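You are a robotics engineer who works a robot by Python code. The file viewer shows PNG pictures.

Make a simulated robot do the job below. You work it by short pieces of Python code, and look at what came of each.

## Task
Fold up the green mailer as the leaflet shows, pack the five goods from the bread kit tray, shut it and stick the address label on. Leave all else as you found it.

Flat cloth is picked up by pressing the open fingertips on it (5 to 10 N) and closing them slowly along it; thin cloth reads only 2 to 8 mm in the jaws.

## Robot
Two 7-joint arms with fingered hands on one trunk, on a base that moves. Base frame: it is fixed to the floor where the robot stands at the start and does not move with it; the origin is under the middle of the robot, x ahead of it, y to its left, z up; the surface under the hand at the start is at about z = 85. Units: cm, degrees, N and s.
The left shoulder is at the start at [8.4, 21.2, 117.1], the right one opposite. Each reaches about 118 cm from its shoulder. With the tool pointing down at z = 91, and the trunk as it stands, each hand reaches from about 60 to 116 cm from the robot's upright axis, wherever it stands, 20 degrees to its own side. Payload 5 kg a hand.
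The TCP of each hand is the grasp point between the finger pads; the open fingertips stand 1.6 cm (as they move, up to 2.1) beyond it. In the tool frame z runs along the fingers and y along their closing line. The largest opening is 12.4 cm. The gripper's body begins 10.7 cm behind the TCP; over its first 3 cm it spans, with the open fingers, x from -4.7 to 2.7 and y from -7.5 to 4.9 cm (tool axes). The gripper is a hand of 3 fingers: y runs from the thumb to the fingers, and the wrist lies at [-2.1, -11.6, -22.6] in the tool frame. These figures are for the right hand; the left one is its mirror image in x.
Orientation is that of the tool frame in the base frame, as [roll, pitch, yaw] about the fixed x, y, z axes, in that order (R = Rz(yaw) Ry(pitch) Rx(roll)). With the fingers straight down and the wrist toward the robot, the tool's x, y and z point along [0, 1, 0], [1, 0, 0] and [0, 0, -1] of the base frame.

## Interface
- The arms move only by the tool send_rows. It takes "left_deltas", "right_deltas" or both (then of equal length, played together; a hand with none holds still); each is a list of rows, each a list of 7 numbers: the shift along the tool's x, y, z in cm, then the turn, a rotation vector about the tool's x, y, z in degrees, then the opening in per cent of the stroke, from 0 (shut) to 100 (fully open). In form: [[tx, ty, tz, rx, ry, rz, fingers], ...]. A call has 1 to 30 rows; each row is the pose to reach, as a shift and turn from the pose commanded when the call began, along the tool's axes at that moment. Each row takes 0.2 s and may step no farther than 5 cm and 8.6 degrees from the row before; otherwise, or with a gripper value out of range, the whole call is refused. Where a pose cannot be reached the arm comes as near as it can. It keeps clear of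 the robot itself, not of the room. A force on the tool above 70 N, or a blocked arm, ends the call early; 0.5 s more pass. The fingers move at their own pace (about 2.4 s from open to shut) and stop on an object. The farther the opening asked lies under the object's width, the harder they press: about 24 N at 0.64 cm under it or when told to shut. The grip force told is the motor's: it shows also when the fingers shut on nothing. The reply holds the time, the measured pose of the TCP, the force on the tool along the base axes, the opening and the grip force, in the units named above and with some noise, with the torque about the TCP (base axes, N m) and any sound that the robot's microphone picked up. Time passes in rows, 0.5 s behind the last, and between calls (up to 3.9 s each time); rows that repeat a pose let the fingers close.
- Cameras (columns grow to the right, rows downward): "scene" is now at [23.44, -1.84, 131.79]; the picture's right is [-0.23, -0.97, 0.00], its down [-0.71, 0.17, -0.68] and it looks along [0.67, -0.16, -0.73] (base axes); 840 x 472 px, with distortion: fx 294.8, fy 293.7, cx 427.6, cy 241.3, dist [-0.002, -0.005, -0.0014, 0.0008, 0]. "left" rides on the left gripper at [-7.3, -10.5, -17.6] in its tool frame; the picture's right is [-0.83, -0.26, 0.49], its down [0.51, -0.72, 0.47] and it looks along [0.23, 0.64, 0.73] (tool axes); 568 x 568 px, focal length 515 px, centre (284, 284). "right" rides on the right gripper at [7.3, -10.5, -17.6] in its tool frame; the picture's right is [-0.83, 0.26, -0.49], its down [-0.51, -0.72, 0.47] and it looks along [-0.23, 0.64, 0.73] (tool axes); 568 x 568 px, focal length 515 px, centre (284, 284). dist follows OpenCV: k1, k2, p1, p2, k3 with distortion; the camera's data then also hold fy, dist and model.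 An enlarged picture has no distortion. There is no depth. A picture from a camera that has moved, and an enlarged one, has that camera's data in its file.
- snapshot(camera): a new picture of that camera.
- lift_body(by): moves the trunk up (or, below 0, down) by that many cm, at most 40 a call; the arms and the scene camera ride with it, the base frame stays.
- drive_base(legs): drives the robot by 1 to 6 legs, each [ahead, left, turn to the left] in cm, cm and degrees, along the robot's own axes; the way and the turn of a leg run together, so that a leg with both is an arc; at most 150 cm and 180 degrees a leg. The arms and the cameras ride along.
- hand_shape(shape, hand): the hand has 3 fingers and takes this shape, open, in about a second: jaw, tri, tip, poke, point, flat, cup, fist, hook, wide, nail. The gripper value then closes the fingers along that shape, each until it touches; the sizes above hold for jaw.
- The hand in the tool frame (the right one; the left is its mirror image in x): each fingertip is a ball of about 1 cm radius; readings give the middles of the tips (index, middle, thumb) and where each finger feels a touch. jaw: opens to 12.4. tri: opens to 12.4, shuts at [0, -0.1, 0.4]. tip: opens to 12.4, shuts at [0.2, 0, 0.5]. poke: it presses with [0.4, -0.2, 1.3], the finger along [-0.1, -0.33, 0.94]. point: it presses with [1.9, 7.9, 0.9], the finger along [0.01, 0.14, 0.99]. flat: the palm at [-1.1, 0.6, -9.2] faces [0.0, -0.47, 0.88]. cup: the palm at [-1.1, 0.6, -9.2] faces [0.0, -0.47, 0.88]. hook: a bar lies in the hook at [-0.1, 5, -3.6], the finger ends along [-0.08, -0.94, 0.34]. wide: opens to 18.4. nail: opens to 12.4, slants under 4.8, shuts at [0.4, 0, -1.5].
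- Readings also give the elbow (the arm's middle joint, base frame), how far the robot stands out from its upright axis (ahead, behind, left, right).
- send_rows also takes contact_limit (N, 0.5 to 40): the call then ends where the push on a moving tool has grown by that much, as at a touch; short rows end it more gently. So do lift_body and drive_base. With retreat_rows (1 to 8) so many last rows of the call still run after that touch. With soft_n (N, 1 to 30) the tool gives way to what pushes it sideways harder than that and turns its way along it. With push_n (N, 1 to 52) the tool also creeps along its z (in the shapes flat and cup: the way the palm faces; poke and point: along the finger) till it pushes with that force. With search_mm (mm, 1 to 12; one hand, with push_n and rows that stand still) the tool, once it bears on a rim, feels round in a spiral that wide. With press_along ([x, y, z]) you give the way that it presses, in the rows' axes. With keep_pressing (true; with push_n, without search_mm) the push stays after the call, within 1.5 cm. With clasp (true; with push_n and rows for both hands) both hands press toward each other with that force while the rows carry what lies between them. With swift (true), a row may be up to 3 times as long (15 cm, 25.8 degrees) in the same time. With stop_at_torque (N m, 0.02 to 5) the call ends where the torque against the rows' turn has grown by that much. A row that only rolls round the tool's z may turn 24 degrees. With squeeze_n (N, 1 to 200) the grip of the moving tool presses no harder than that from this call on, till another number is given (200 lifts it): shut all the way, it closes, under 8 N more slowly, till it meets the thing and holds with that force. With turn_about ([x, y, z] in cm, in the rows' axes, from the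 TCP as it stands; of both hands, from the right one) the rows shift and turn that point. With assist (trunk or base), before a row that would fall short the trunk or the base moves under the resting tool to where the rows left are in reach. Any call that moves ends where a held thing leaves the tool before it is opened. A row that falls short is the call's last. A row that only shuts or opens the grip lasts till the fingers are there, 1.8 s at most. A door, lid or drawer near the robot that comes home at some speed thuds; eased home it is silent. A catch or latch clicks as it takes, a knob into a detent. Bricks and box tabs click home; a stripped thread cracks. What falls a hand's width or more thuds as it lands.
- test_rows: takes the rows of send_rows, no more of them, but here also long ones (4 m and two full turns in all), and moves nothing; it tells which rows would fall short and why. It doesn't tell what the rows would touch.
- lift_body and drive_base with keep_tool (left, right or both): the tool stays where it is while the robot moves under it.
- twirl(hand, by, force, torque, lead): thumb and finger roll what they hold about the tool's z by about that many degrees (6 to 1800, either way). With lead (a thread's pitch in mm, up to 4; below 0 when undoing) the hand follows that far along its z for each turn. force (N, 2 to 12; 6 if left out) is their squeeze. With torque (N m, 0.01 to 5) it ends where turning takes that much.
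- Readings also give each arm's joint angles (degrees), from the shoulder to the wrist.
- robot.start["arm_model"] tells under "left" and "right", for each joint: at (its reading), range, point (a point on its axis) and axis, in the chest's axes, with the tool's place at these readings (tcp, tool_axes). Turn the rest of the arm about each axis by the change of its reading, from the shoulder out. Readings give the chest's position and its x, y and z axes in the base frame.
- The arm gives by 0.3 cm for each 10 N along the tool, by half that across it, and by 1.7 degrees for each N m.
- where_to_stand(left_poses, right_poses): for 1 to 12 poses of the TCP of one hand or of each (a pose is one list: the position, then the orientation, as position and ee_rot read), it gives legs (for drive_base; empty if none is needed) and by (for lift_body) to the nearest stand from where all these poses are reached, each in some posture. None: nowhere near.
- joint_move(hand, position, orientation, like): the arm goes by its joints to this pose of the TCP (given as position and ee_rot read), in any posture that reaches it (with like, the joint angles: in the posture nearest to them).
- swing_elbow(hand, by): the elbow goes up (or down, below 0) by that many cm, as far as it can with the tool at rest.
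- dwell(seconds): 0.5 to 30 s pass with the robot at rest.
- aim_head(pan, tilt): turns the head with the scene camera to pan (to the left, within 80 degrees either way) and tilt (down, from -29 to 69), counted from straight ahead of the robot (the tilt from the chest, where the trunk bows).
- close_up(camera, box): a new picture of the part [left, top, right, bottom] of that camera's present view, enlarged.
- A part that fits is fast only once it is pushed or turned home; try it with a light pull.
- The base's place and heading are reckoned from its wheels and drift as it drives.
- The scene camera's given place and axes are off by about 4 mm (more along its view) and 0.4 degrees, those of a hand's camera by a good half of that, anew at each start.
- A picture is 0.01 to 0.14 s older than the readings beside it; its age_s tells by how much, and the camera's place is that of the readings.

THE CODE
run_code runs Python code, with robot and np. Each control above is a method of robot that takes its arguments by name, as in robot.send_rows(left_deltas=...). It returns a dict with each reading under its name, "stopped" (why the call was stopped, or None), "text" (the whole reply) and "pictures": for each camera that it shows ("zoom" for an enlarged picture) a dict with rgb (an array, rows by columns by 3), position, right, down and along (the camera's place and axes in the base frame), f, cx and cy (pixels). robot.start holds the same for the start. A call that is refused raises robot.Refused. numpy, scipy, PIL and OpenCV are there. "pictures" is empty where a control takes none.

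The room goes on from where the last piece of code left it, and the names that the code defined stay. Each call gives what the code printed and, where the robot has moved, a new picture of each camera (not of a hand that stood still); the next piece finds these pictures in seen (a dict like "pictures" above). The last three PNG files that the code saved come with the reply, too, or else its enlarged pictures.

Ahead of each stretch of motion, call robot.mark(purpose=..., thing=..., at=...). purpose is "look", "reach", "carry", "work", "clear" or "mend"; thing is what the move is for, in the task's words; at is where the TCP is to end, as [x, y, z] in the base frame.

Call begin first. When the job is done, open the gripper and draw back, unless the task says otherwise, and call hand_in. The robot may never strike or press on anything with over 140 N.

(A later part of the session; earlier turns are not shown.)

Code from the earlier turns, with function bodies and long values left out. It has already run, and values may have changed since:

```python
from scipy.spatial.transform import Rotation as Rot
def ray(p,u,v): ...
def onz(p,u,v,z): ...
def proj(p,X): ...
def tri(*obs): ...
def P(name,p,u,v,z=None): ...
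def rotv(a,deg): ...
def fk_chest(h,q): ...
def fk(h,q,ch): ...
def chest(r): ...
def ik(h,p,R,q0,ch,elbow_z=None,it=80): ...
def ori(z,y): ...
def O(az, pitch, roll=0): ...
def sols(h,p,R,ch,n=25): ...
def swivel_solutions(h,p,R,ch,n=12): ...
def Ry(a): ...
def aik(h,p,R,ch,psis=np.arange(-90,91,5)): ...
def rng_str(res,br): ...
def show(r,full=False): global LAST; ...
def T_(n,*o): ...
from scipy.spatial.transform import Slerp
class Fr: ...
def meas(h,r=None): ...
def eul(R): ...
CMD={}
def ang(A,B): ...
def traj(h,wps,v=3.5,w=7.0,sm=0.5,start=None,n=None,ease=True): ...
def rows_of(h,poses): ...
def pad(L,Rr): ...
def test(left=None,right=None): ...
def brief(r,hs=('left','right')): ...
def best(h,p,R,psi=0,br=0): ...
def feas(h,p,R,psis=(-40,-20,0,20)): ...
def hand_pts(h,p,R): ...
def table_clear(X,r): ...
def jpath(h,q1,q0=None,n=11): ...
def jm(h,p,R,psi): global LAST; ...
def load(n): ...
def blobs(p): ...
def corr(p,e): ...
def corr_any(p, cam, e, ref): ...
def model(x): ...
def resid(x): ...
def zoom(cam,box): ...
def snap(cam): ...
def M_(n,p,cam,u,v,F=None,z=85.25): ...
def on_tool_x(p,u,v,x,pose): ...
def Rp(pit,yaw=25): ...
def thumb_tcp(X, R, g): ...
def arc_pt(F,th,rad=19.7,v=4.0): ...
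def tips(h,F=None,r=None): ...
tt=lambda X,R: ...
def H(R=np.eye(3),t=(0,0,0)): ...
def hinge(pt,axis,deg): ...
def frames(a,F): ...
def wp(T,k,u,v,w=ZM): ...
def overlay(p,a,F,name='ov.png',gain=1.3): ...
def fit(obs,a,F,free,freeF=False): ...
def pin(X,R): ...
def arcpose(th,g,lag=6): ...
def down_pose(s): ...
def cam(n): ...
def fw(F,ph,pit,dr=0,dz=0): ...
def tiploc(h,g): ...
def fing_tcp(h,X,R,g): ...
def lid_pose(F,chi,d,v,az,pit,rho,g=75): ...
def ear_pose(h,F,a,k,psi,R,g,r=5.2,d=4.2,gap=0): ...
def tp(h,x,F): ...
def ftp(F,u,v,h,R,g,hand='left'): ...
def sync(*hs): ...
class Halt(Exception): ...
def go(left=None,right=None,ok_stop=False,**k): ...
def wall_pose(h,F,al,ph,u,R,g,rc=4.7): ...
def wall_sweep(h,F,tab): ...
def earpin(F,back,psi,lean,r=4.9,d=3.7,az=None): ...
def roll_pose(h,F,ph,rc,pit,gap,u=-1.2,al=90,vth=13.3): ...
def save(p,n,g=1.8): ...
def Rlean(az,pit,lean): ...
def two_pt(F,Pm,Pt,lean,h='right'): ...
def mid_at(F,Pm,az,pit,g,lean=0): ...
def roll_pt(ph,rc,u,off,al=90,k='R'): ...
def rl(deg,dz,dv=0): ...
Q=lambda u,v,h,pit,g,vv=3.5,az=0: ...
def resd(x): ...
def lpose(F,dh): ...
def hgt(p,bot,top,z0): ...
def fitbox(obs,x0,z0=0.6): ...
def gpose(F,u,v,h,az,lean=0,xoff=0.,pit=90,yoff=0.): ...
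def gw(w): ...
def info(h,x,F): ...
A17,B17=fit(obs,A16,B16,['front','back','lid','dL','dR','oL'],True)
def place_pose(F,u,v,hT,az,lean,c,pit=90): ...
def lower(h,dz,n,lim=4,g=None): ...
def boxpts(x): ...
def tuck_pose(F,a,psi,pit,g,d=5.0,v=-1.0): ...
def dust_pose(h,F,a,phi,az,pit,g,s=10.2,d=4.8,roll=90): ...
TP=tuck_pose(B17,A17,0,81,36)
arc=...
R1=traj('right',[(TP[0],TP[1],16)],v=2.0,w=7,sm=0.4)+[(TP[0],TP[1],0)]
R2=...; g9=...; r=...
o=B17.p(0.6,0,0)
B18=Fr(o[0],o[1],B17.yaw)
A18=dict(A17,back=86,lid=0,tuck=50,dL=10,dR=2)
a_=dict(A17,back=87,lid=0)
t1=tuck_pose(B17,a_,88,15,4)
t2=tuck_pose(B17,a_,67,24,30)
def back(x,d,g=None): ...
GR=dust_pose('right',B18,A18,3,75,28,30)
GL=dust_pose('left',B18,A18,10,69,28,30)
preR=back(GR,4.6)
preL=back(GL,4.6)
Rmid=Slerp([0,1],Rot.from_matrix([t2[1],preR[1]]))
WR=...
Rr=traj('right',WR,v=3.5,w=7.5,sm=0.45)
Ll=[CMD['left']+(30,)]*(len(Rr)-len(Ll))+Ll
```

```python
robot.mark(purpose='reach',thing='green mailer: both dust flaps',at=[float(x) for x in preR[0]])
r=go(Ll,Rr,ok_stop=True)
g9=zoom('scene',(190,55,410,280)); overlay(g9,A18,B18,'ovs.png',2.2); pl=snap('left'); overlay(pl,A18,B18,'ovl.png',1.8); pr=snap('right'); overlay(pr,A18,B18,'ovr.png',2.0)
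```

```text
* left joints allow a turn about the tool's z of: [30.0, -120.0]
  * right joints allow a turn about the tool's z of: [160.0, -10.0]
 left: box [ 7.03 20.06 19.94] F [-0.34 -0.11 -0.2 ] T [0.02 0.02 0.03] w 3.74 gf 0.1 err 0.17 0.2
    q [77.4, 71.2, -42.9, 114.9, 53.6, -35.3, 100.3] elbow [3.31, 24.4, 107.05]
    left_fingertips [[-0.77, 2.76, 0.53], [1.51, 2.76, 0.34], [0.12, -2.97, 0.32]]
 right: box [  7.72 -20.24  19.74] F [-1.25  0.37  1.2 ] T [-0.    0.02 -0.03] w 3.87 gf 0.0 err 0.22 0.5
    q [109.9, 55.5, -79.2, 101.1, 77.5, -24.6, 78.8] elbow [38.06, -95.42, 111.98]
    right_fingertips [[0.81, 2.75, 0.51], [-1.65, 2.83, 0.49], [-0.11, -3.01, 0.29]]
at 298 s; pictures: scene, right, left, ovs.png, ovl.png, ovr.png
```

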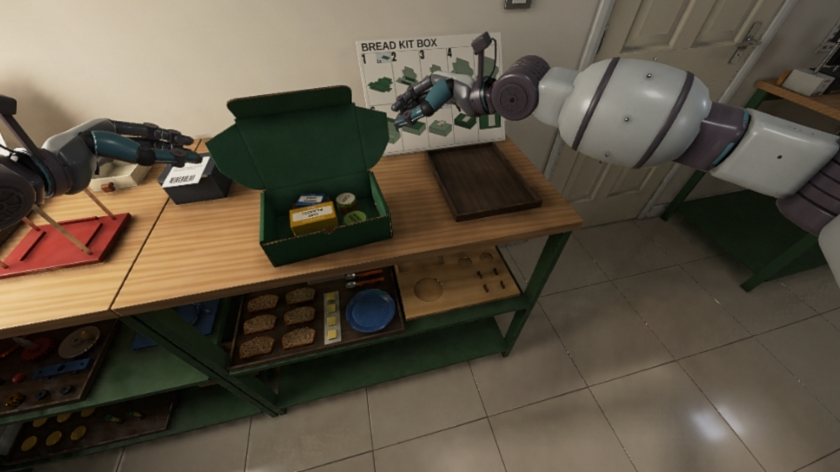

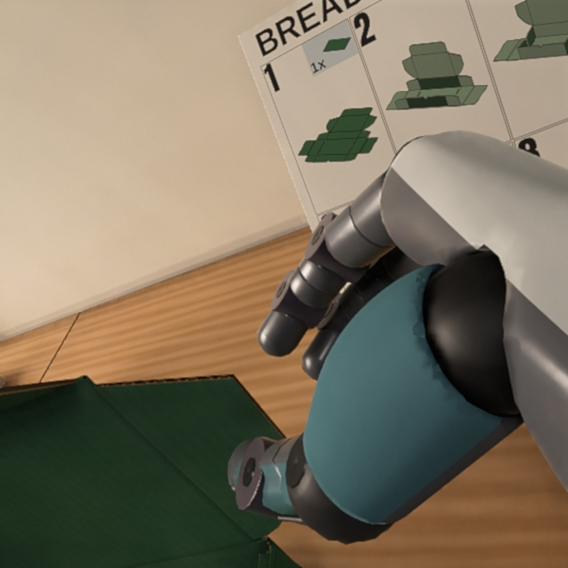

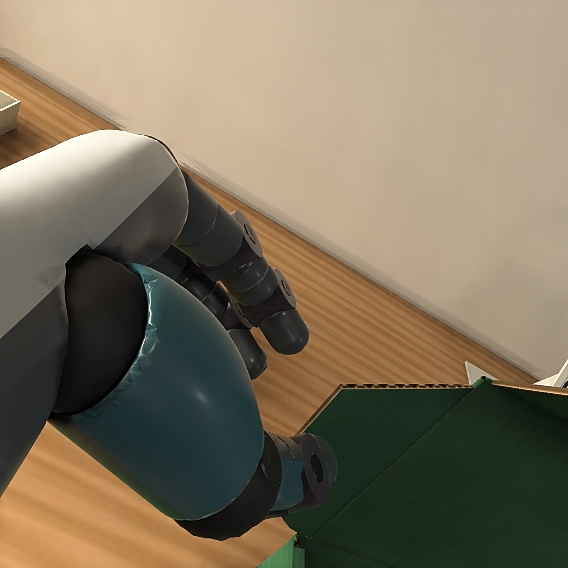

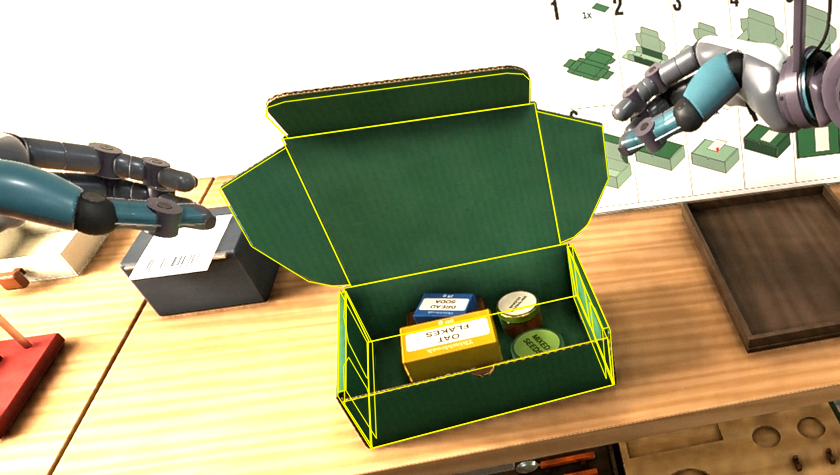

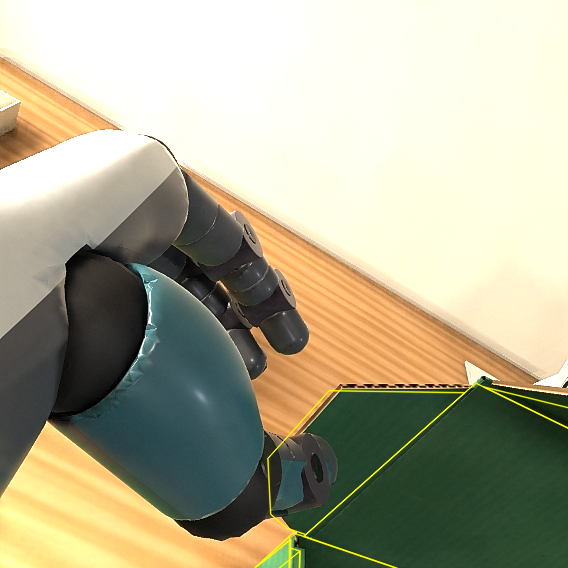

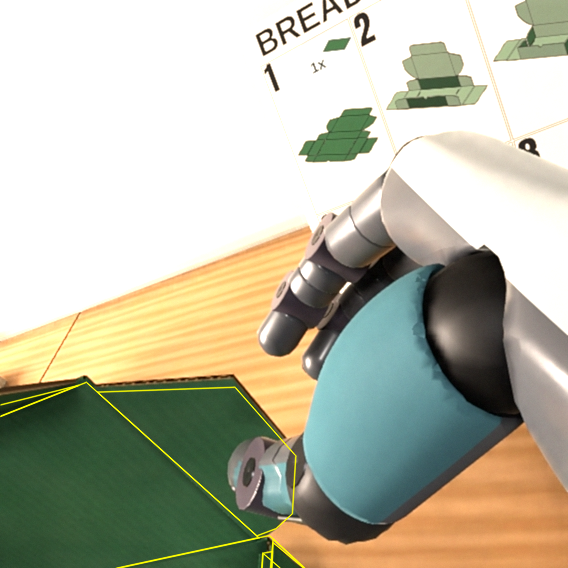

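```python
obs=[(pl,'dL',(27.6,17.55),(342,388)),(pl,'lid',(30.65,11.2),(482,379)),(pl,'lid',(15.25,11.2),(298,537)),(pr,'dR',(27.6,-17.55),(234,377)),(pr,'lid',(30.65,-11.2),(86,378)),(pr,'lid',(15.25,-11.2),(266,539)),
(g9,'front',(-15.2,11.95),(345,401)),(g9,'front',(-8.1,11.95),(374,446)),(g9,'front',(-8.1,-11.95),(611,384)),(g9,'front',(-15.2,-11.95),(607,337)),(g9,'oL',(8,19.55),(339,292)),(g9,'lid',(30.65,11.2),(284,137)),(g9,'lid',(30.65,-11.2),(534,102)),(g9,'dL',(27.6,17.55),(221,187)),(g9,'dR',(27.6,-17.55),(602,125)),(g9,'tuck',(37.35,8.7),(290,93)),(g9,'tuck',(37.35,-8.7),(507,66))]
A19,B19=fit(obs,A18,B18,['front','back','lid','dL','dR','tuck'],True); BX=B19
def dseq(h):
    ph0=A19['dR' if h=='right' else 'dL']; b0,l0=A19['back'],A19['lid']
    tabl=[(b0,l0,ph0,78-ph0,28),(b0,l0,25,58,28),(b0,l0,50,42,28),(b0,l0,75,30,28),(86.5,l0,95,25,28),(88,12,95,25,22),(89,26,95,25,14),(89,42,95,25,6)]
    return [dust_pose(h,B19,dict(A19,back=b,lid=l),phi,az,pit,0) for b,l,phi,az,pit in tabl]
DL,DR=dseq('left'),dseq('right')
for x in DR: print(info('right',x,B19))
test([(DL[0][0],DL[0][1],20)]+DL,[(DR[0][0],DR[0][1],20)]+DR)
```

```text
{'front': 86.3, 'back': 87.0, 'lid': -2.3, 'dL': 11.9, 'BL': 90.0, 'FL': 90.0, 'BR': 90.0, 'FR': 90.0, 'oR': 88.0, 'iR': 180.0, 'oL': 89.2, 'iL': 180.0, 'dR': -0.8, 'tuck': 46.6} Fr(64.74,-23.61,16.42,85.00) res [0.43 0.28 0.46 0.24 0.21 0.34 0.1  0.08 0.23 0.1  0.34 0.05 0.15 0.13 0.05 0.39 0.08]
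[[10.6, -15.8, 18.1], [10.4, -16.9, 16.0], [8.4, -15.9, 17.5]] g0 wrist[ -6. -35.  26.] cam[ -3. -26.  32.]
[[8.5, -15.8, 18.3], [7.9, -16.7, 16.2], [6.4, -15.1, 17.7]] g0 wrist[-14. -27.  27.] cam[ -8. -21.  33.]
[[6.7, -14.8, 18.5], [5.9, -15.5, 16.4], [4.9, -13.6, 17.8]] g0 wrist[-18. -20.  27.] cam[-11. -15.  33.]
[[5.7, -13.2, 18.6], [4.7, -13.7, 16.5], [4.1, -11.6, 17.9]] g0 wrist[-19. -13.  27.] cam[-11. -10.  33.]
[[5.6, -11.6, 18.6], [4.6, -12.0, 16.5], [4.2, -9.8, 18.0]] g0 wrist[-19.  -9.  27.] cam[-11.  -7.  33.]
[[2.6, -11.6, 17.3], [1.8, -12.0, 15.0], [1.3, -9.8, 16.5]] g0 wrist[-23. -10.  23.] cam[-15.  -7.  30.]
[[0.2, -11.6, 15.3], [-0.3, -11.9, 13.0], [-1.0, -9.8, 14.5]] g0 wrist[-26. -10.  18.] cam[-19.  -8.  26.]
[[-1.6, -11.7, 12.7], [-1.8, -11.8, 10.3], [-2.7, -9.8, 11.9]] g0 wrist[-28. -10.  12.] cam[-22.  -9.  21.]
TEST 9 rows: every row is in reach
left fingertips at the last pose, as now bent (base frame): [[60.3, -11.1, 97.7], [60.0, -11.1, 95.4], [59.1, -16.7, 96.8]]
right fingertips at the last pose, as now bent (base frame): [[67.6, -36.5, 97.6], [67.5, -36.8, 95.2], [63.5, -32.4, 96.8]]
at 298 s; pictures: scene
```

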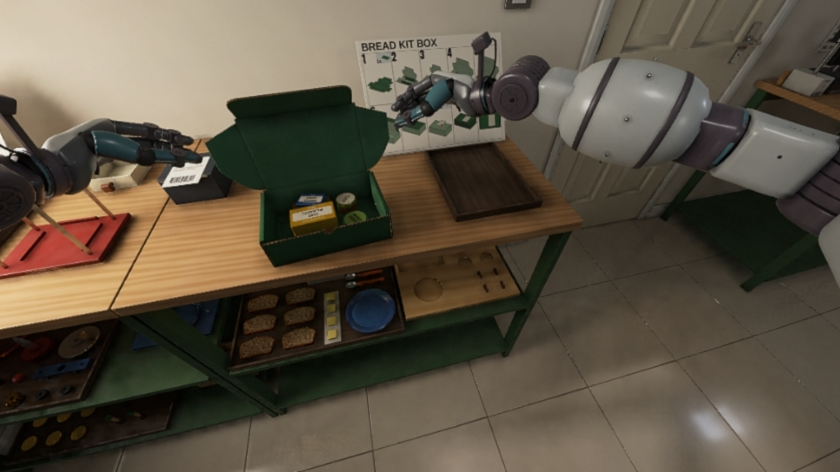

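```python
sync()
def dseq(h):
    ph0=A19['dR' if h=='right' else 'dL']; b0,l0=A19['back'],A19['lid']
    tabl=[(b0,l0,ph0,78-ph0,28),(b0,l0,25,58,28),(b0,l0,50,42,28),(b0,l0,75,30,28),(b0,l0,98,25,28)]
    return [dust_pose(h,B19,dict(A19,back=b,lid=l),phi,az,pit,0) for b,l,phi,az,pit in tabl]
DL,DR=dseq('left'),dseq('right')
Ll=traj('left',[(DL[0][0],DL[0][1],16)],v=1.8,w=7,sm=0.4,n=4)+[DL[0]]; Rr=traj('right',[(DR[0][0],DR[0][1],16)],v=1.8,w=7,sm=0.4,n=4)+[DR[0]]
r=go(Ll,Rr,squeeze_n=16)
ok=all(r.get(h+'_touch') and r[h+'_touch'][2] is not None and (r[h+'_touch'][0] is not None or r[h+'_touch'][1] is not None) for h in ('left','right'))
if ok:
    Ll=traj('left',DL[1:],v=1.5,w=6,sm=0.4,n=11); Rr=traj('right',DR[1:],v=1.5,w=6,sm=0.4,n=11)
    robot.mark(purpose='work',thing='green mailer: fold both dust flaps in',at=[float(x) for x in Rr[-1][0]])
    r=go(Ll,Rr,ok_stop=True)
    a=dict(A19,dL=95,dR=95)
    g9=zoom('scene',(190,55,410,280)); overlay(g9,a,B19,'ovs.png',2.2); pl=snap('left'); overlay(pl,a,B19,'ovl.png',2.0); pr=snap('right'); overlay(pr,a,B19,'ovr.png',2.2)
print(tips('left',B19).round(2),tips('right',B19).round(2))
```

```text
* left joints allow a turn about the tool's z of: [360.0, -110.0]
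  * right joints allow a turn about the tool's z of: [160.0, -10.0]
 left: box [ 8.29 16.34 17.64] F [ 0.14 -3.06  1.1 ] T [-0.05  0.02 -0.05] w 0.01 gf 15.6 err 0.12 0.3
    q [75.8, 64.5, -42.2, 114.9, 42.7, -40.3, 107.3] elbow [6.99, 22.75, 103.28]
    left_fingertips [[-0.89, 0.72, 0.48], [1.57, 0.79, 0.45], [0.04, -1.13, 0.29]]
    left_touch [[-0.87, -0.04, 0.42], [1.59, 0.01, 0.25], [0.05, -0.38, 0.53]]
 right: box [  9.63 -16.27  17.79] F [-0.43  0.65  0.  ] T [0.06 0.02 0.02] w 0.01 gf 15.8 err 0.31 0.2
    q [109.0, 50.7, -80.1, 97.2, 81.2, -23.1, 73.5] elbow [40.62, -92.4, 111.1]
    right_fingertips [[0.97, 0.68, 0.49], [-1.6, 0.68, 0.43], [-0.03, -1.17, 0.28]]
    right_touch [[0.91, -0.07, 0.4], [-1.63, -0.16, 0.3], [-0.06, -0.38, 0.53]]
  * left joints allow a turn about the tool's z of: [360.0, -40.0]
  * right joints allow a turn about the tool's z of: [60.0, -360.0]
 left: box [ 4.14 11.53 18.1 ] F [ 0.62 13.06 -1.2 ] T [ 0.08 -0.04  0.54] w 0.01 gf 16.0 err 0.85 1.4
    q [77.0, 41.2, -45.8, 127.2, -1.9, -101.3, 137.8] elbow [19.56, 12.23, 93.11]
    left_fingertips [[-0.82, 1.04, 0.63], [1.46, 0.75, 0.5], [-0.22, -1.07, 0.32]]
    left_touch [[-0.93, 0.45, 0.89], [1.01, 0.24, 1.4], [-0.09, -0.63, -0.67]]
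 right: box [  4.44 -11.03  18.37] F [ -1.2 -10.8   1.6] T [ 0.01 -0.05 -0.51] w 0.01 gf 15.8 err 0.46 1.3
    q [95.6, 33.2, -68.2, 119.5, 5.3, -95.3, 147.4] elbow [44.68, -80.32, 100.69]
    right_fingertips [[0.76, 0.91, 0.61], [-1.57, 0.59, 0.4], [0.26, -1.2, 0.35]]
    right_touch [[0.99, 0.39, 0.85], [-1.1, 0.04, 1.01], [0.08, -0.75, -0.54]]
[[ 5.41 12.11 18.53]
 [ 4.22 12.31 16.58]
 [ 4.06 10.39 18.15]] [[  5.63 -11.5   18.76]
 [  4.34 -11.71  16.79]
 [  4.35  -9.76  18.44]]
at 304 s; pictures: scene, right, left, ovs.png, ovl.png, ovr.png
```

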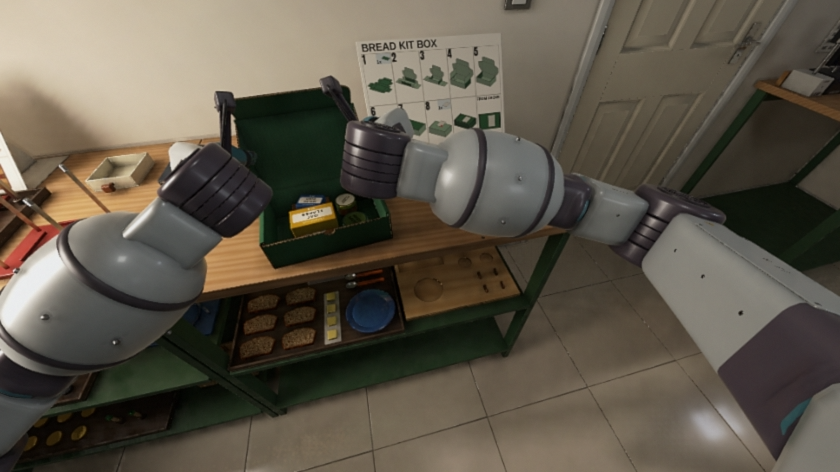

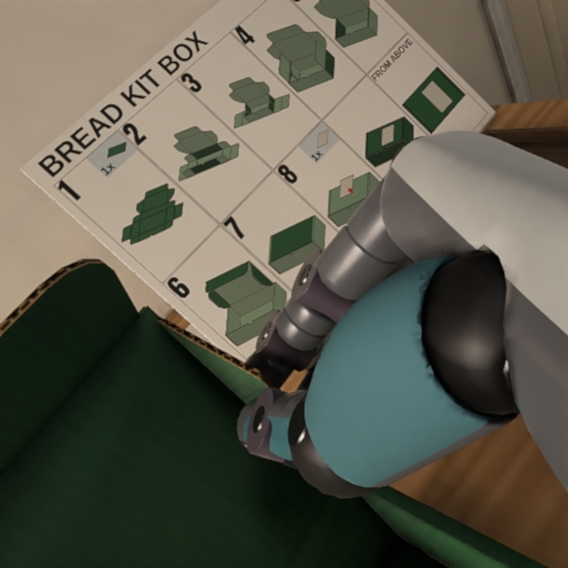

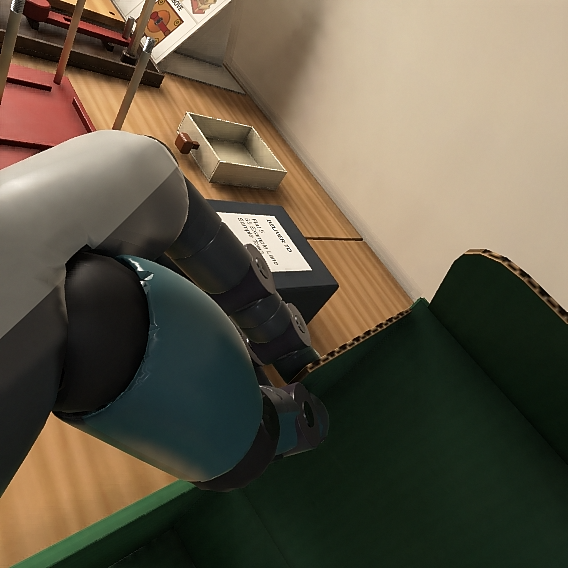

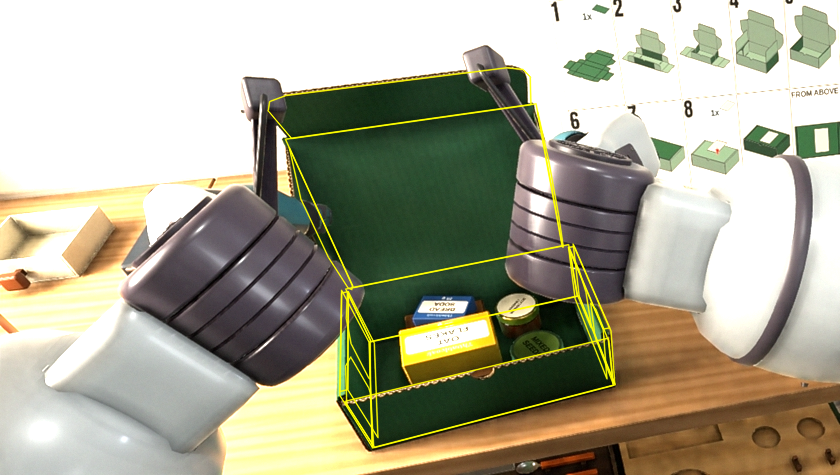

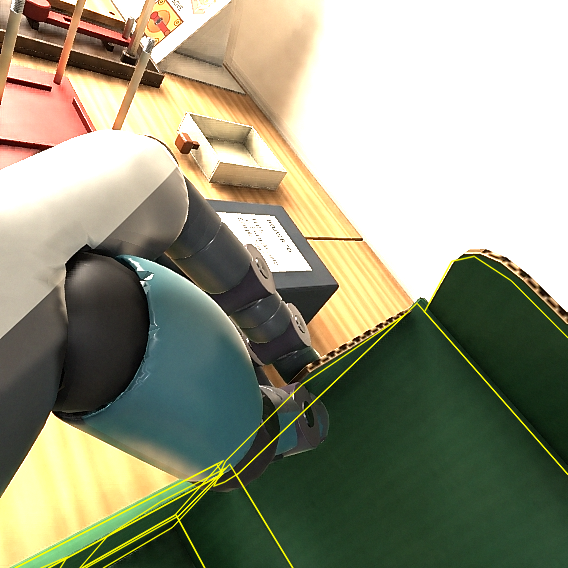

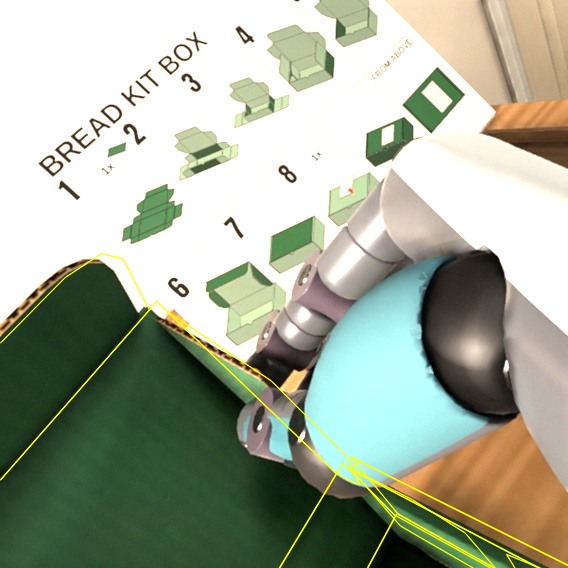

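```python
def dseq2(h,phi):
    return [dust_pose(h,B19,dict(A19,back=b,lid=l),phi,25,pit,0) for b,l,pit in [(87.3,1,26),(88,12,22),(89,26,14),(89,42,6)]]
Ll=traj('left',dseq2('left',103.5),v=1.0,w=6,sm=0.4,n=12); Rr=traj('right',dseq2('right',98.5),v=1.0,w=6,sm=0.4,n=12)
robot.mark(purpose='work',thing='green mailer: lower the lid with the dust flaps inside',at=[float(x) for x in Rr[-1][0]])
r=go(Ll,Rr,contact_limit=14)
a=dict(A19,dL=93,dR=93,back=89,lid=42)
g9=zoom('scene',(190,55,410,280)); overlay(g9,a,B19,'ovs.png',2.2); pl=snap('left'); overlay(pl,a,B19,'ovl.png',2.0); pr=snap('right'); overlay(pr,a,B19,'ovr.png',2.2)
print(tips('left',B19).round(2),tips('right',B19).round(2))
```

```text
* left joints allow a turn about the tool's z of: [340.0, -110.0]
  * right joints allow a turn about the tool's z of: [120.0, -340.0]
 left: box [-2.62 10.89 12.3 ] F [-3.32 11.72  4.9 ] T [-0.03 -0.29  0.62] w 0.01 gf 16.1 err 0.74 1.8
    q [55.7, 41.3, -46.4, 131.8, -35.4, -86.6, 156.4] elbow [8.4, 10.19, 84.4]
    left_fingertips [[-0.82, 1.04, 0.63], [1.5, 1.02, 0.56], [0.04, -1.21, 0.41]]
    left_touch [[-0.97, 0.6, 0.88], [1.08, 0.7, 1.49], [0.05, -0.95, -0.89]]
 right: box [ -2.65 -11.06  12.52] F [ -1.28 -10.36   5.  ] T [ 0.05 -0.31 -0.51] w 0.01 gf 16.3 err 0.75 1.4
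    q [69.8, 34.1, -61.9, 125.8, -31.0, -83.0, 158.6] elbow [33.38, -82.93, 86.17]
    right_fingertips [[1.06, 1.04, 0.6], [-1.47, 0.9, 0.52], [-0.02, -1.15, 0.32]]
    right_touch [[0.94, 0.42, 1.04], [-1.18, 0.39, 1.27], [0.02, -0.95, -0.89]]
[[-1.56 11.57 13.07]
 [-1.82 11.67 10.76]
 [-2.73  9.62 12.22]] [[ -1.59 -11.74  13.52]
 [ -1.94 -11.73  11.01]
 [ -2.82  -9.88  12.47]]
at 309 s; pictures: scene, right, left, ovs.png, ovl.png, ovr.png
```

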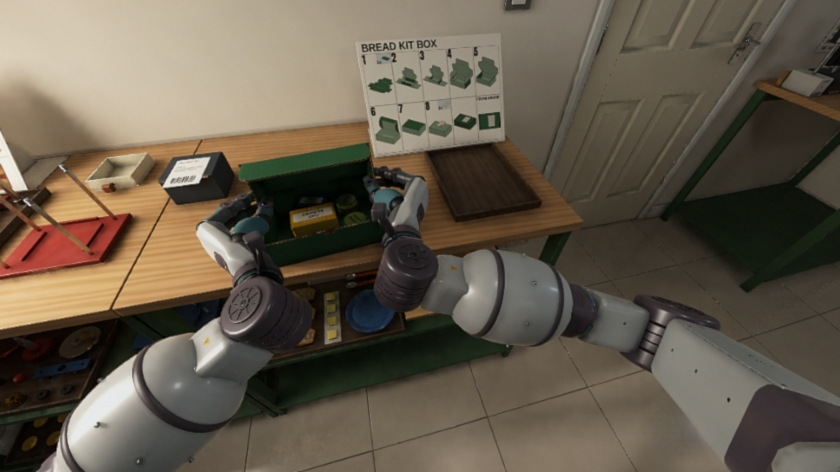

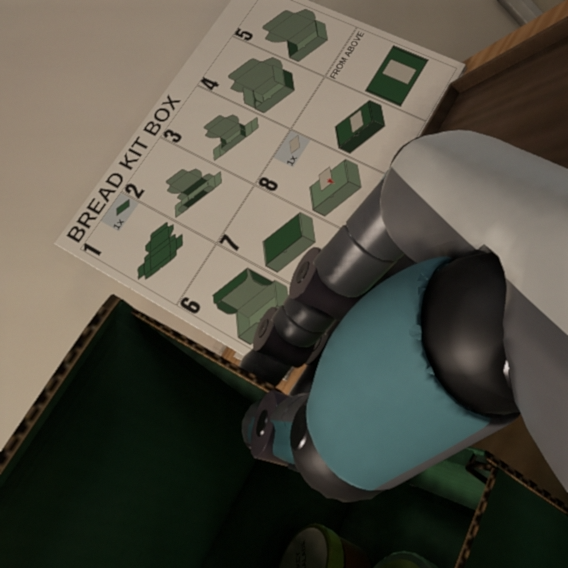

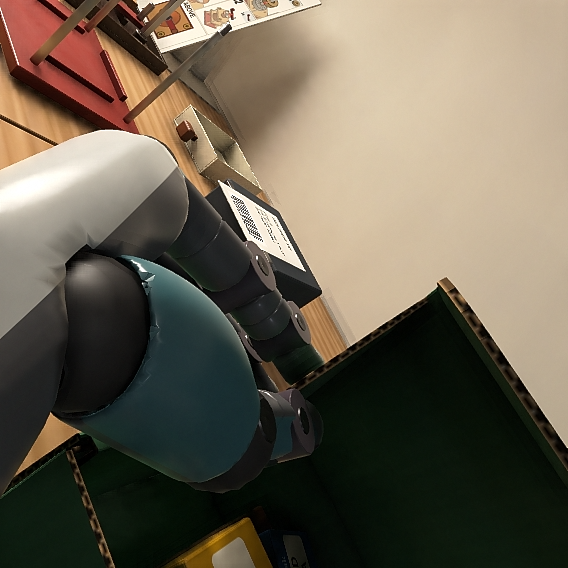

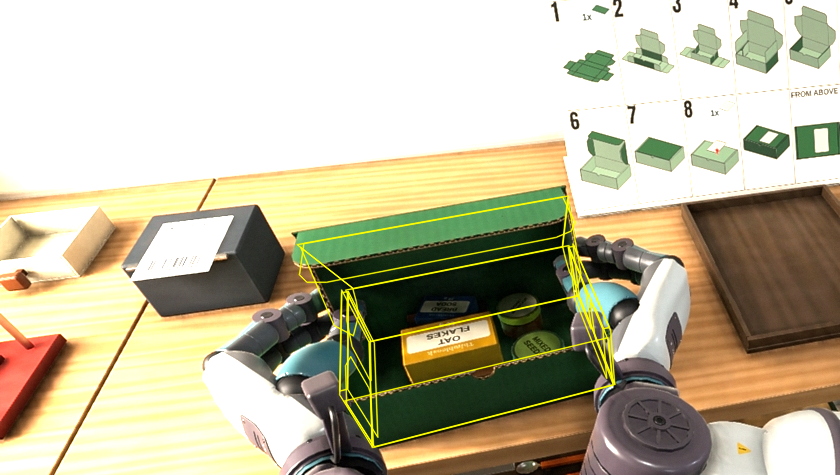

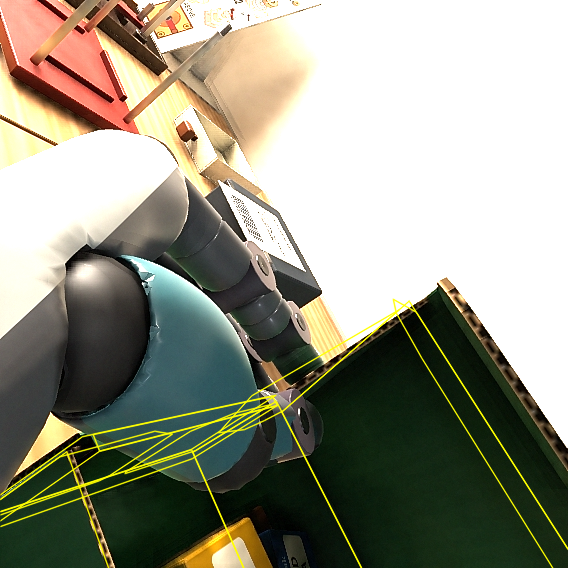

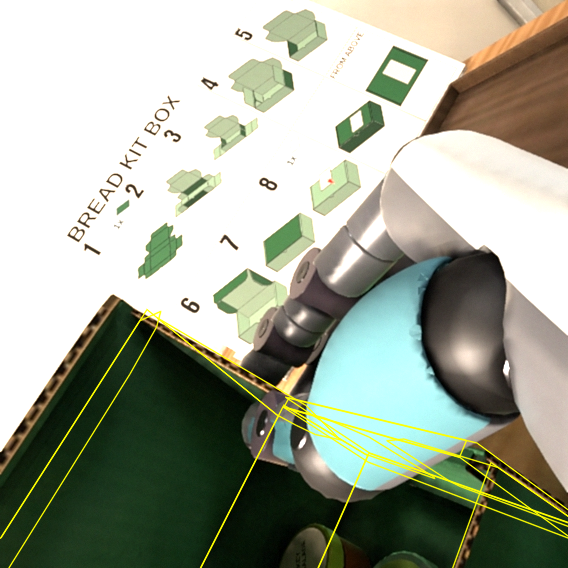

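```python
obs=[(pl,'lid',(30.65,11.2),(439,290)),(pr,'lid',(30.65,-11.2),(124,300)),(g9,'lid',(30.65,11.2),(293,233)),(g9,'lid',(30.65,-11.2),(566,187)),(pl,'front',(-15.2,11.95),(69,451)),(pr,'front',(-15.2,-11.95),(493,464)),(g9,'front',(-8.1,11.95),(374,446)),(g9,'tuck',(37.35,8.7),(320,265)),(g9,'tuck',(37.35,-8.7),(554,218))]
A20,B20=fit(obs,dict(A19,back=89,lid=36,dL=92,dR=92),B19,['front','lid','tuck'],True); BX=B20
def Lgrip(F,th,psi,s=13.0,d=4.5,v=0.3,of=1.1,ot=1.05,back_=89,h='right'):
    T=frames({'back':back_,'lid':th+90-back_,'tuck':psi},F)
    Pf=wp(T,'lid',15.25+s,v)-T['lid'][:3,2]*of; Pt=wp(T,'tuck',30.65+d,v)-T['tuck'][:3,2]*ot
    a,b=F.inv(Pf),F.inv(Pt); du,dh=a[0]-b[0],a[2]-b[2]; D=np.hypot(du,dh)
    g=float(np.clip((D-2.15)/0.1224,0,100)); pit=np.degrees(np.arctan2(du,dh))-np.degrees(0.16/D)
    R=F.r(O(0,pit)); tl=tiploc(h,g); return (Pt-R@tl[2],R,g)
for th,psi in ((38,68),(46,78),(54,90),(62,104),(68,110)):
    x=Lgrip(B20,th,psi); print(th,psi,info('right',x,B20),feas('right',x[0],x[1]))
```

```text
{'front': 88.0, 'back': 89.0, 'lid': 37.5, 'dL': 92.0, 'BL': 90.0, 'FL': 90.0, 'BR': 90.0, 'FR': 90.0, 'oR': 88.0, 'iR': 180.0, 'oL': 89.2, 'iL': 180.0, 'dR': 92.0, 'tuck': 47.4} Fr(64.54,-23.72,16.02,85.00) res [0.37 0.14 0.16 0.19 0.01 0.02 0.2  0.16 0.25]
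38 68 [[1.1, 1.1, 18.2], [1.1, -1.3, 18.2], [-5.9, 0.3, 19.2]] g39 wrist[-11.  -2.  43.] cam[-11.   8.  38.] -40..55 [ 103   42 -113   54] [ 103   57 -100   65] [103  69 -86  72] [103  80 -71  77]
46 78 [[-0.4, 1.1, 17.1], [-0.4, -1.3, 17.1], [-7.2, 0.3, 16.3]] g38 wrist[-18.  -2.  38.] cam[-17.   8.  33.] -90..-85,-60..55 [ 115   27 -108   55] [115  40 -98  70] [115  50 -86  82] [115  58 -72  92]
54 90 [[-1.6, 1.1, 15.8], [-1.6, -1.3, 15.8], [-7.7, 0.3, 13.3]] g36 wrist[-25.  -2.  31.] cam[-22.   8.  27.] -90..60 [ 124    8 -100   55] [124  19 -96  73] [124  27 -88  90] [124  34 -79 106]
62 104 [[-2.7, 1.1, 14.4], [-2.7, -1.3, 14.3], [-7.5, 0.3, 10.4]] g32 wrist[-29.  -2.  22.] cam[-25.   8.  19.] -90..65 [128 -16 -87  59] [128  -8 -91  77] [128   0 -93  96] [128   8 -91 114]
68 110 [[-3.4, 1.1, 13.2], [-3.4, -1.3, 13.2], [-7.3, 0.3, 8.6]] g31 wrist[-31.  -2.  16.] cam[-26.   8.  14.] -90..60 [128 -31 -79  64] [128 -25 -88  80] [128 -17 -95  98] [128  -7 -99 116]
at 309 s; pictures: none, as the robot has not moved
```

```python
pLm,RLm=meas('left'); pRm,RRm=meas('right')
Lrel=(pLm+B20.R@np.array([0,0.45,-0.2]),RLm,0)
pr0=pRm+B20.R@np.array([0,-0.35,-0.1])
LG=Lgrip(B20,38,66)
Rm=Slerp([0,1],Rot.from_matrix([RRm,LG[1]])); RM=lambda f:Rm(f).as_matrix()
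WR=[(pr0,RRm,6,0.6),(pr0+B20.R@[-0.3,0,0],RRm,22),(pr0+B20.R@[-4.6,-0.3,0],RRm,24,2.4),(B20.p(-8.5,-17.5,15.5),RM(0.2),28),(B20.p(-7,-17.5,24.5),RM(0.52),32),(B20.p(-4.2,-6,26.5),RM(0.86),37),(LG[0]+[0,0,4.5]+B20.R@[0.3,0,0],LG[1],LG[2]),LG+(1.3,)]
Rr=traj('right',WR,v=3.2,w=7.5,sm=0.45)
Ll=traj('left',[Lrel+(0.5,)],sm=0.3)
for x in Rr: print(info('right',x,B20))
test(Ll,Rr)
```

```text
[[-1.2, -11.4, 12.7], [-1.4, -11.5, 10.3], [-2.4, -9.6, 11.9]] g0 wrist[-28. -10.  12.] cam[-22.  -8.  21.]
[[-1.3, -11.9, 12.9], [-1.5, -12.0, 10.6], [-2.5, -9.7, 12.1]] g3 wrist[-28. -10.  12.] cam[-22.  -9.  21.]
[[-1.3, -12.6, 13.2], [-1.5, -12.7, 10.8], [-2.8, -9.7, 12.4]] g8 wrist[-28. -10.  12.] cam[-22.  -9.  21.]
[[-1.3, -13.1, 13.2], [-1.4, -13.1, 10.8], [-3.2, -9.3, 12.4]] g16 wrist[-28. -10.  12.] cam[-22.  -9.  21.]
[[-2.1, -13.4, 13.2], [-2.3, -13.5, 10.8], [-4.3, -9.1, 12.4]] g21 wrist[-29. -10.  12.] cam[-23.  -9.  21.]
[[-4.3, -13.7, 13.2], [-4.5, -13.8, 10.9], [-6.6, -9.2, 12.4]] g23 wrist[-31. -10.  13.] cam[-25.  -9.  21.]
[[-5.6, -14.9, 13.8], [-5.8, -15.1, 11.5], [-8.1, -10.4, 12.9]] g24 wrist[-33. -13.  14.] cam[-27. -11.  23.]
[[-5.9, -16.6, 14.9], [-6.3, -17.1, 12.6], [-8.9, -12.3, 13.8]] g26 wrist[-33. -16.  17.] cam[-27. -13.  25.]
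[[-6.2, -18.4, 16.1], [-6.7, -19.1, 13.8], [-9.6, -14.2, 14.8]] g27 wrist[-33. -19.  20.] cam[-27. -15.  27.]
[[-6.0, -19.0, 17.7], [-6.6, -19.9, 15.5], [-9.9, -15.1, 16.3]] g28 wrist[-33. -22.  23.] cam[-26. -16.  29.]
[[-5.5, -18.9, 19.5], [-6.1, -20.0, 17.5], [-9.8, -15.3, 18.0]] g29 wrist[-32. -23.  27.] cam[-25. -16.  32.]
[[-5.0, -18.6, 21.4], [-5.7, -20.0, 19.5], [-9.7, -15.5, 19.9]] g30 wrist[-30. -23.  31.] cam[-24. -16.  35.]
[[-4.5, -18.4, 23.3], [-5.2, -19.9, 21.6], [-9.6, -15.6, 21.9]] g31 wrist[-29. -24.  35.] cam[-22. -16.  38.]
[[-4.0, -17.8, 24.8], [-4.7, -19.5, 23.3], [-9.5, -15.5, 23.5]] g31 wrist[-27. -24.  38.] cam[-21. -15.  41.]
[[-3.3, -15.7, 25.4], [-4.0, -17.5, 24.1], [-9.1, -13.8, 24.2]] g32 wrist[-25. -22.  41.] cam[-20. -13.  42.]
[[-2.7, -13.2, 25.6], [-3.3, -15.2, 24.5], [-8.8, -11.8, 24.7]] g33 wrist[-23. -20.  43.] cam[-18. -10.  43.]
[[-2.0, -10.6, 25.8], [-2.5, -12.7, 24.9], [-8.4, -9.6, 25.2]] g34 wrist[-21. -17.  45.] cam[-17.  -7.  44.]
[[-1.4, -8.0, 26.0], [-1.8, -10.3, 25.3], [-8.0, -7.5, 25.7]] g36 wrist[-18. -14.  47.] cam[-15.  -4.  45.]
[[-0.7, -5.5, 25.9], [-1.0, -7.8, 25.4], [-7.5, -5.4, 26.0]] g37 wrist[-16. -11.  48.] cam[-14.  -1.  45.]
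[[0.2, -2.6, 24.6], [-0.0, -5.0, 24.4], [-6.7, -3.0, 25.2]] g38 wrist[-14.  -7.  48.] cam[-12.   3.  44.]
[[1.1, 0.1, 23.1], [1.0, -2.3, 23.1], [-5.9, -0.6, 24.1]] g39 wrist[-11.  -3.  48.] cam[-11.   6.  43.]
[[1.3, 1.1, 21.8], [1.3, -1.3, 21.8], [-5.6, 0.3, 23.0]] g40 wrist[-10.  -2.  47.] cam[-10.   8.  42.]
[[1.2, 1.1, 20.5], [1.2, -1.3, 20.5], [-5.7, 0.3, 21.7]] g40 wrist[-10.  -2.  45.] cam[-10.   8.  40.]
[[1.2, 1.1, 19.2], [1.2, -1.3, 19.2], [-5.8, 0.3, 20.4]] g40 wrist[-11.  -2.  44.] cam[-10.   8.  39.]
[[1.1, 1.1, 18.4], [1.1, -1.3, 18.3], [-5.9, 0.3, 19.5]] g40 wrist[-11.  -2.  43.] cam[-10.   8.  38.]
[[1.1, 1.1, 18.2], [1.1, -1.3, 18.2], [-5.9, 0.3, 19.3]] g40 wrist[-11.  -2.  43.] cam[-10.   8.  38.]
TEST 26 rows: every row is in reach
left fingertips at the last pose, as now bent (base frame): [[59.7, -12.5, 98.0], [59.5, -12.6, 95.6], [59.2, -14.7, 97.0]]
right fingertips at the last pose, as now bent (base frame): [[62.9, -22.8, 103.6], [63.5, -25.2, 103.7], [61.1, -24.3, 104.2]]
at 309 s; pictures: scene
```

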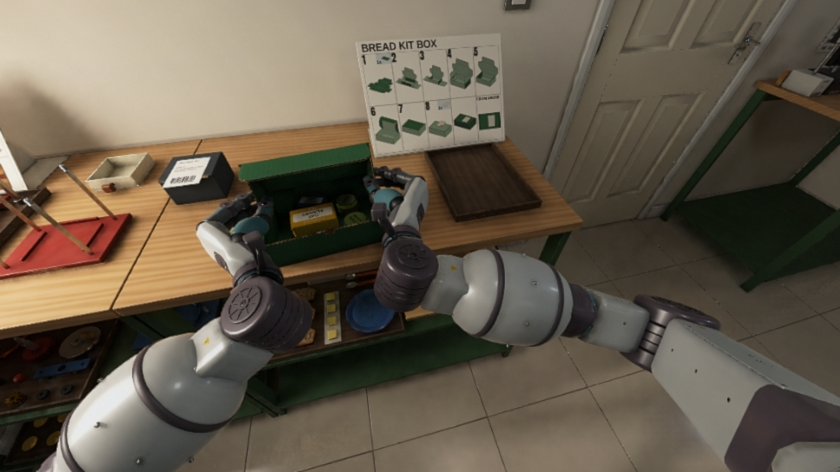

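```python
LG=Lgrip(B20,37,64)
WR[-2]=(LG[0]+[0,0,4.5]+B20.R@[0.3,0,0],LG[1],LG[2]); WR[-1]=LG+(1.3,)
Rr=traj('right',WR,v=3.2,w=7.5,sm=0.45)
robot.mark(purpose='reach',thing='green mailer: lid and tuck flap',at=[float(x) for x in LG[0]])
r=go(Ll,Rr,ok_stop=True,squeeze_n=9)
a=dict(A20,lid=38,tuck=62)
g9=zoom('scene',(190,55,410,280)); overlay(g9,a,B20,'ovs.png',2.2); pl=snap('left'); overlay(pl,a,B20,'ovl.png',2.0); pr=snap('right'); overlay(pr,a,B20,'ovr.png',2.2)
print(tips('left',B20).round(2),tips('right',B20).round(2))
```

```text
* left joints allow a turn about the tool's z of: [340.0, -110.0]
  * right joints allow a turn about the tool's z of: [140.0, -180.0]
 left: box [-2.59 11.47 12.22] F [ 0.31  2.51 -0.1 ] T [ 0.03 -0.05  0.13] w 0.01 gf 8.6 err 0.19 0.4
    q [53.4, 40.8, -44.3, 132.1, -36.2, -85.4, 155.7] elbow [7.61, 9.88, 83.76]
    left_fingertips [[-0.78, 0.79, 0.54], [1.58, 0.93, 0.5], [0.04, -1.22, 0.46]]
    left_touch [[-0.83, 0.1, 0.76], [1.57, 0.1, 0.79], [-0.04, -0.75, -0.5]]
 right: box [-2.2   0.37 19.48] F [0.63 0.75 1.3 ] T [-0.04  0.07  0.02] w 4.88 gf 0.1 err 0.15 0.3
    q [116.0, 20.6, -69.4, 99.9, 62.5, -99.2, 65.2] elbow [50.45, -69.89, 114.17]
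    right_fingertips [[0.97, 3.35, 0.52], [-1.58, 3.4, 0.53], [0.02, -3.6, 0.39]]
    right_touch [None, None, [-0.07, -3.47, 1.34]]
[[-1.73 11.96 12.96]
 [-1.89 12.19 10.61]
 [-2.64 10.17 12.14]] [[ 1.    1.32 18.36]
 [ 1.04 -1.23 18.34]
 [-5.81  0.41 19.75]]
at 314 s; pictures: scene, right, left, ovs.png, ovl.png, ovr.png
```

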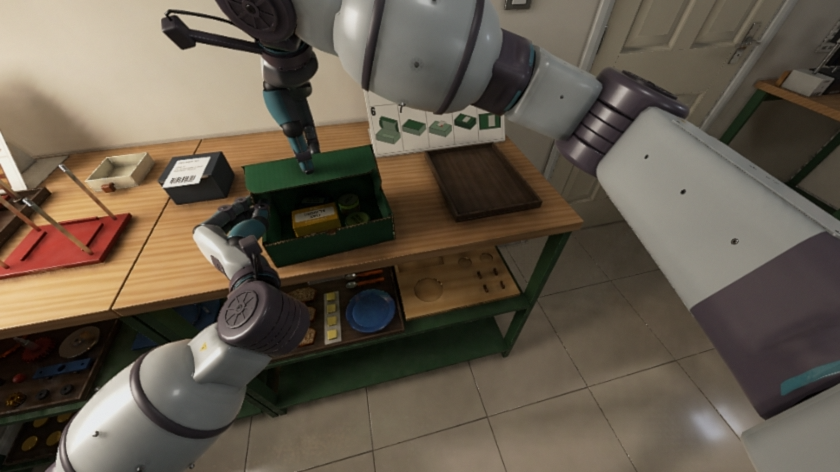

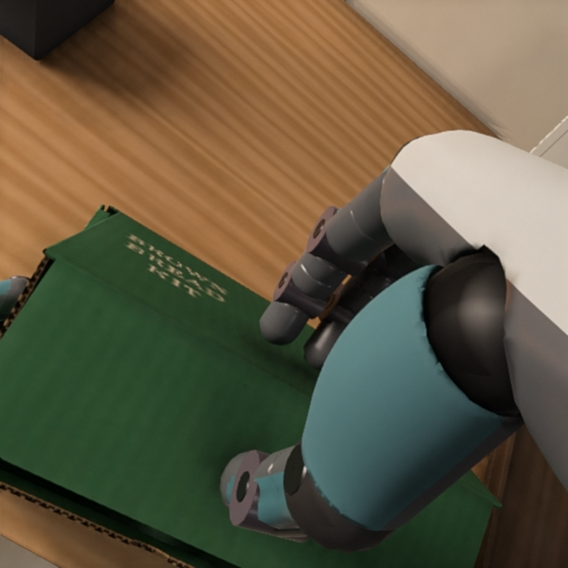

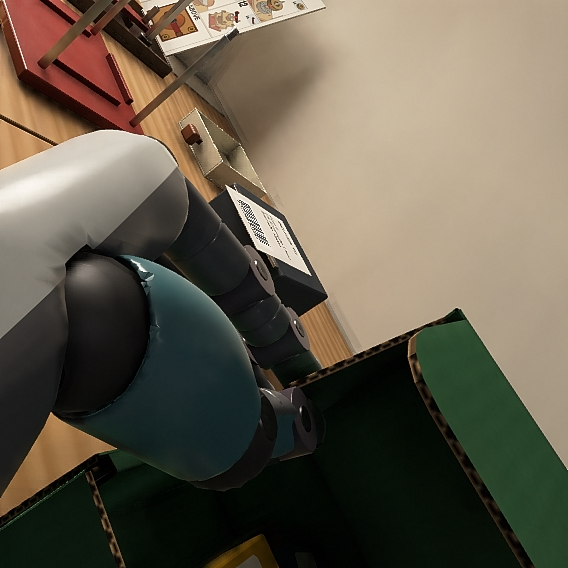

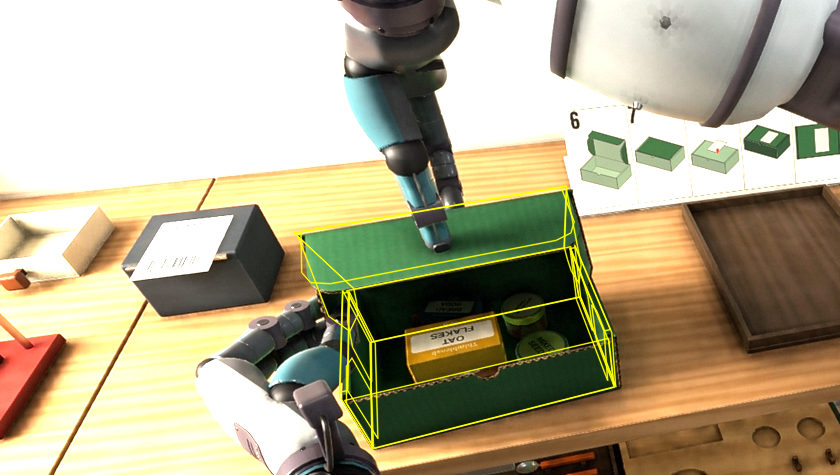

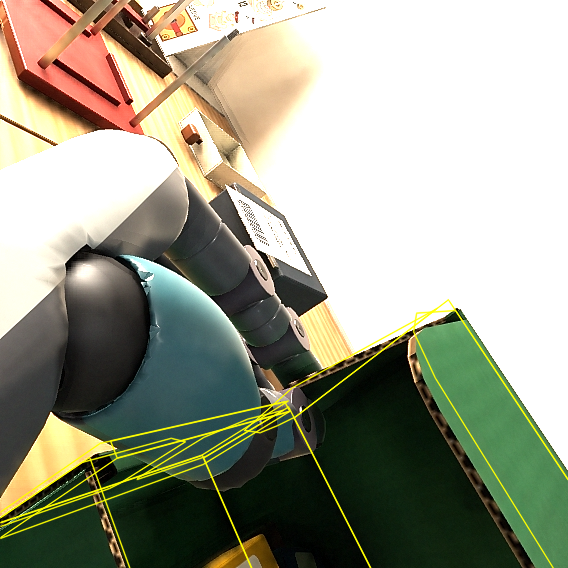

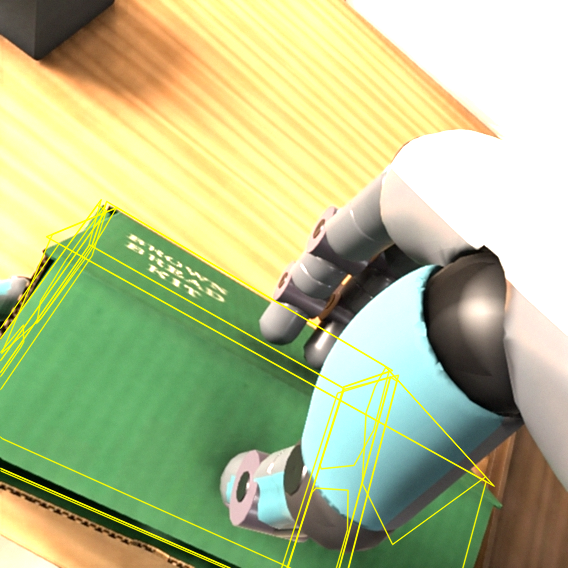

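```python
z1=zoom('scene',(345,140,415,245)); save(z1,'z1.png',3.0)
z2=zoom('scene',(235,160,305,265)); save(z2,'z2.png',3.0)
obs=[(pl,'lid',(30.65,11.2),(458,312)),(pr,'lid',(30.65,11.2),(45,250)),(pr,'lid',(30.65,-11.2),(502,505)),(pr,'lid',(15.25,11.2),(108,208)),(g9,'lid',(30.65,11.2),(301,237)),(g9,'lid',(30.65,-11.2),(574,191)),(pl,'front',(-15.2,11.95),(89,473)),(g9,'front',(-8.1,11.95),(379,447)),(g9,'front',(-8.1,-11.95),(618,388)),(g9,'front',(-15.2,-11.95),(614,341)),(g9,'tuck',(37.35,8.7),(332,292)),(g9,'tuck',(37.35,-8.7),(560,246)),(pl,'tuck',(37.35,8.7),(415,380))]
A21,B21=fit(obs,dict(A20,tuck=64),B20,['front','back','lid','tuck'],True); BX=B21
print(tips('left',B21).round(2),tips('right',B21).round(2))
```

```text
{'front': 86.0, 'back': 92.4, 'lid': 34.9, 'dL': 92.0, 'BL': 90.0, 'FL': 90.0, 'BR': 90.0, 'FR': 90.0, 'oR': 88.0, 'iR': 180.0, 'oL': 89.2, 'iL': 180.0, 'dR': 92.0, 'tuck': 64.2} Fr(64.50,-24.03,15.84,85.00) res [0.39 0.11 0.28 0.76 0.21 0.26 0.25 0.17 0.13 0.17 0.29 0.11 0.46]
[[-1.64 12.24 12.96]
 [-1.8  12.47 10.61]
 [-2.55 10.45 12.14]] [[ 1.12  1.62 18.36]
 [ 1.16 -0.93 18.34]
 [-5.69  0.68 19.75]]
at 314 s; pictures: z1.png, z2.png
```

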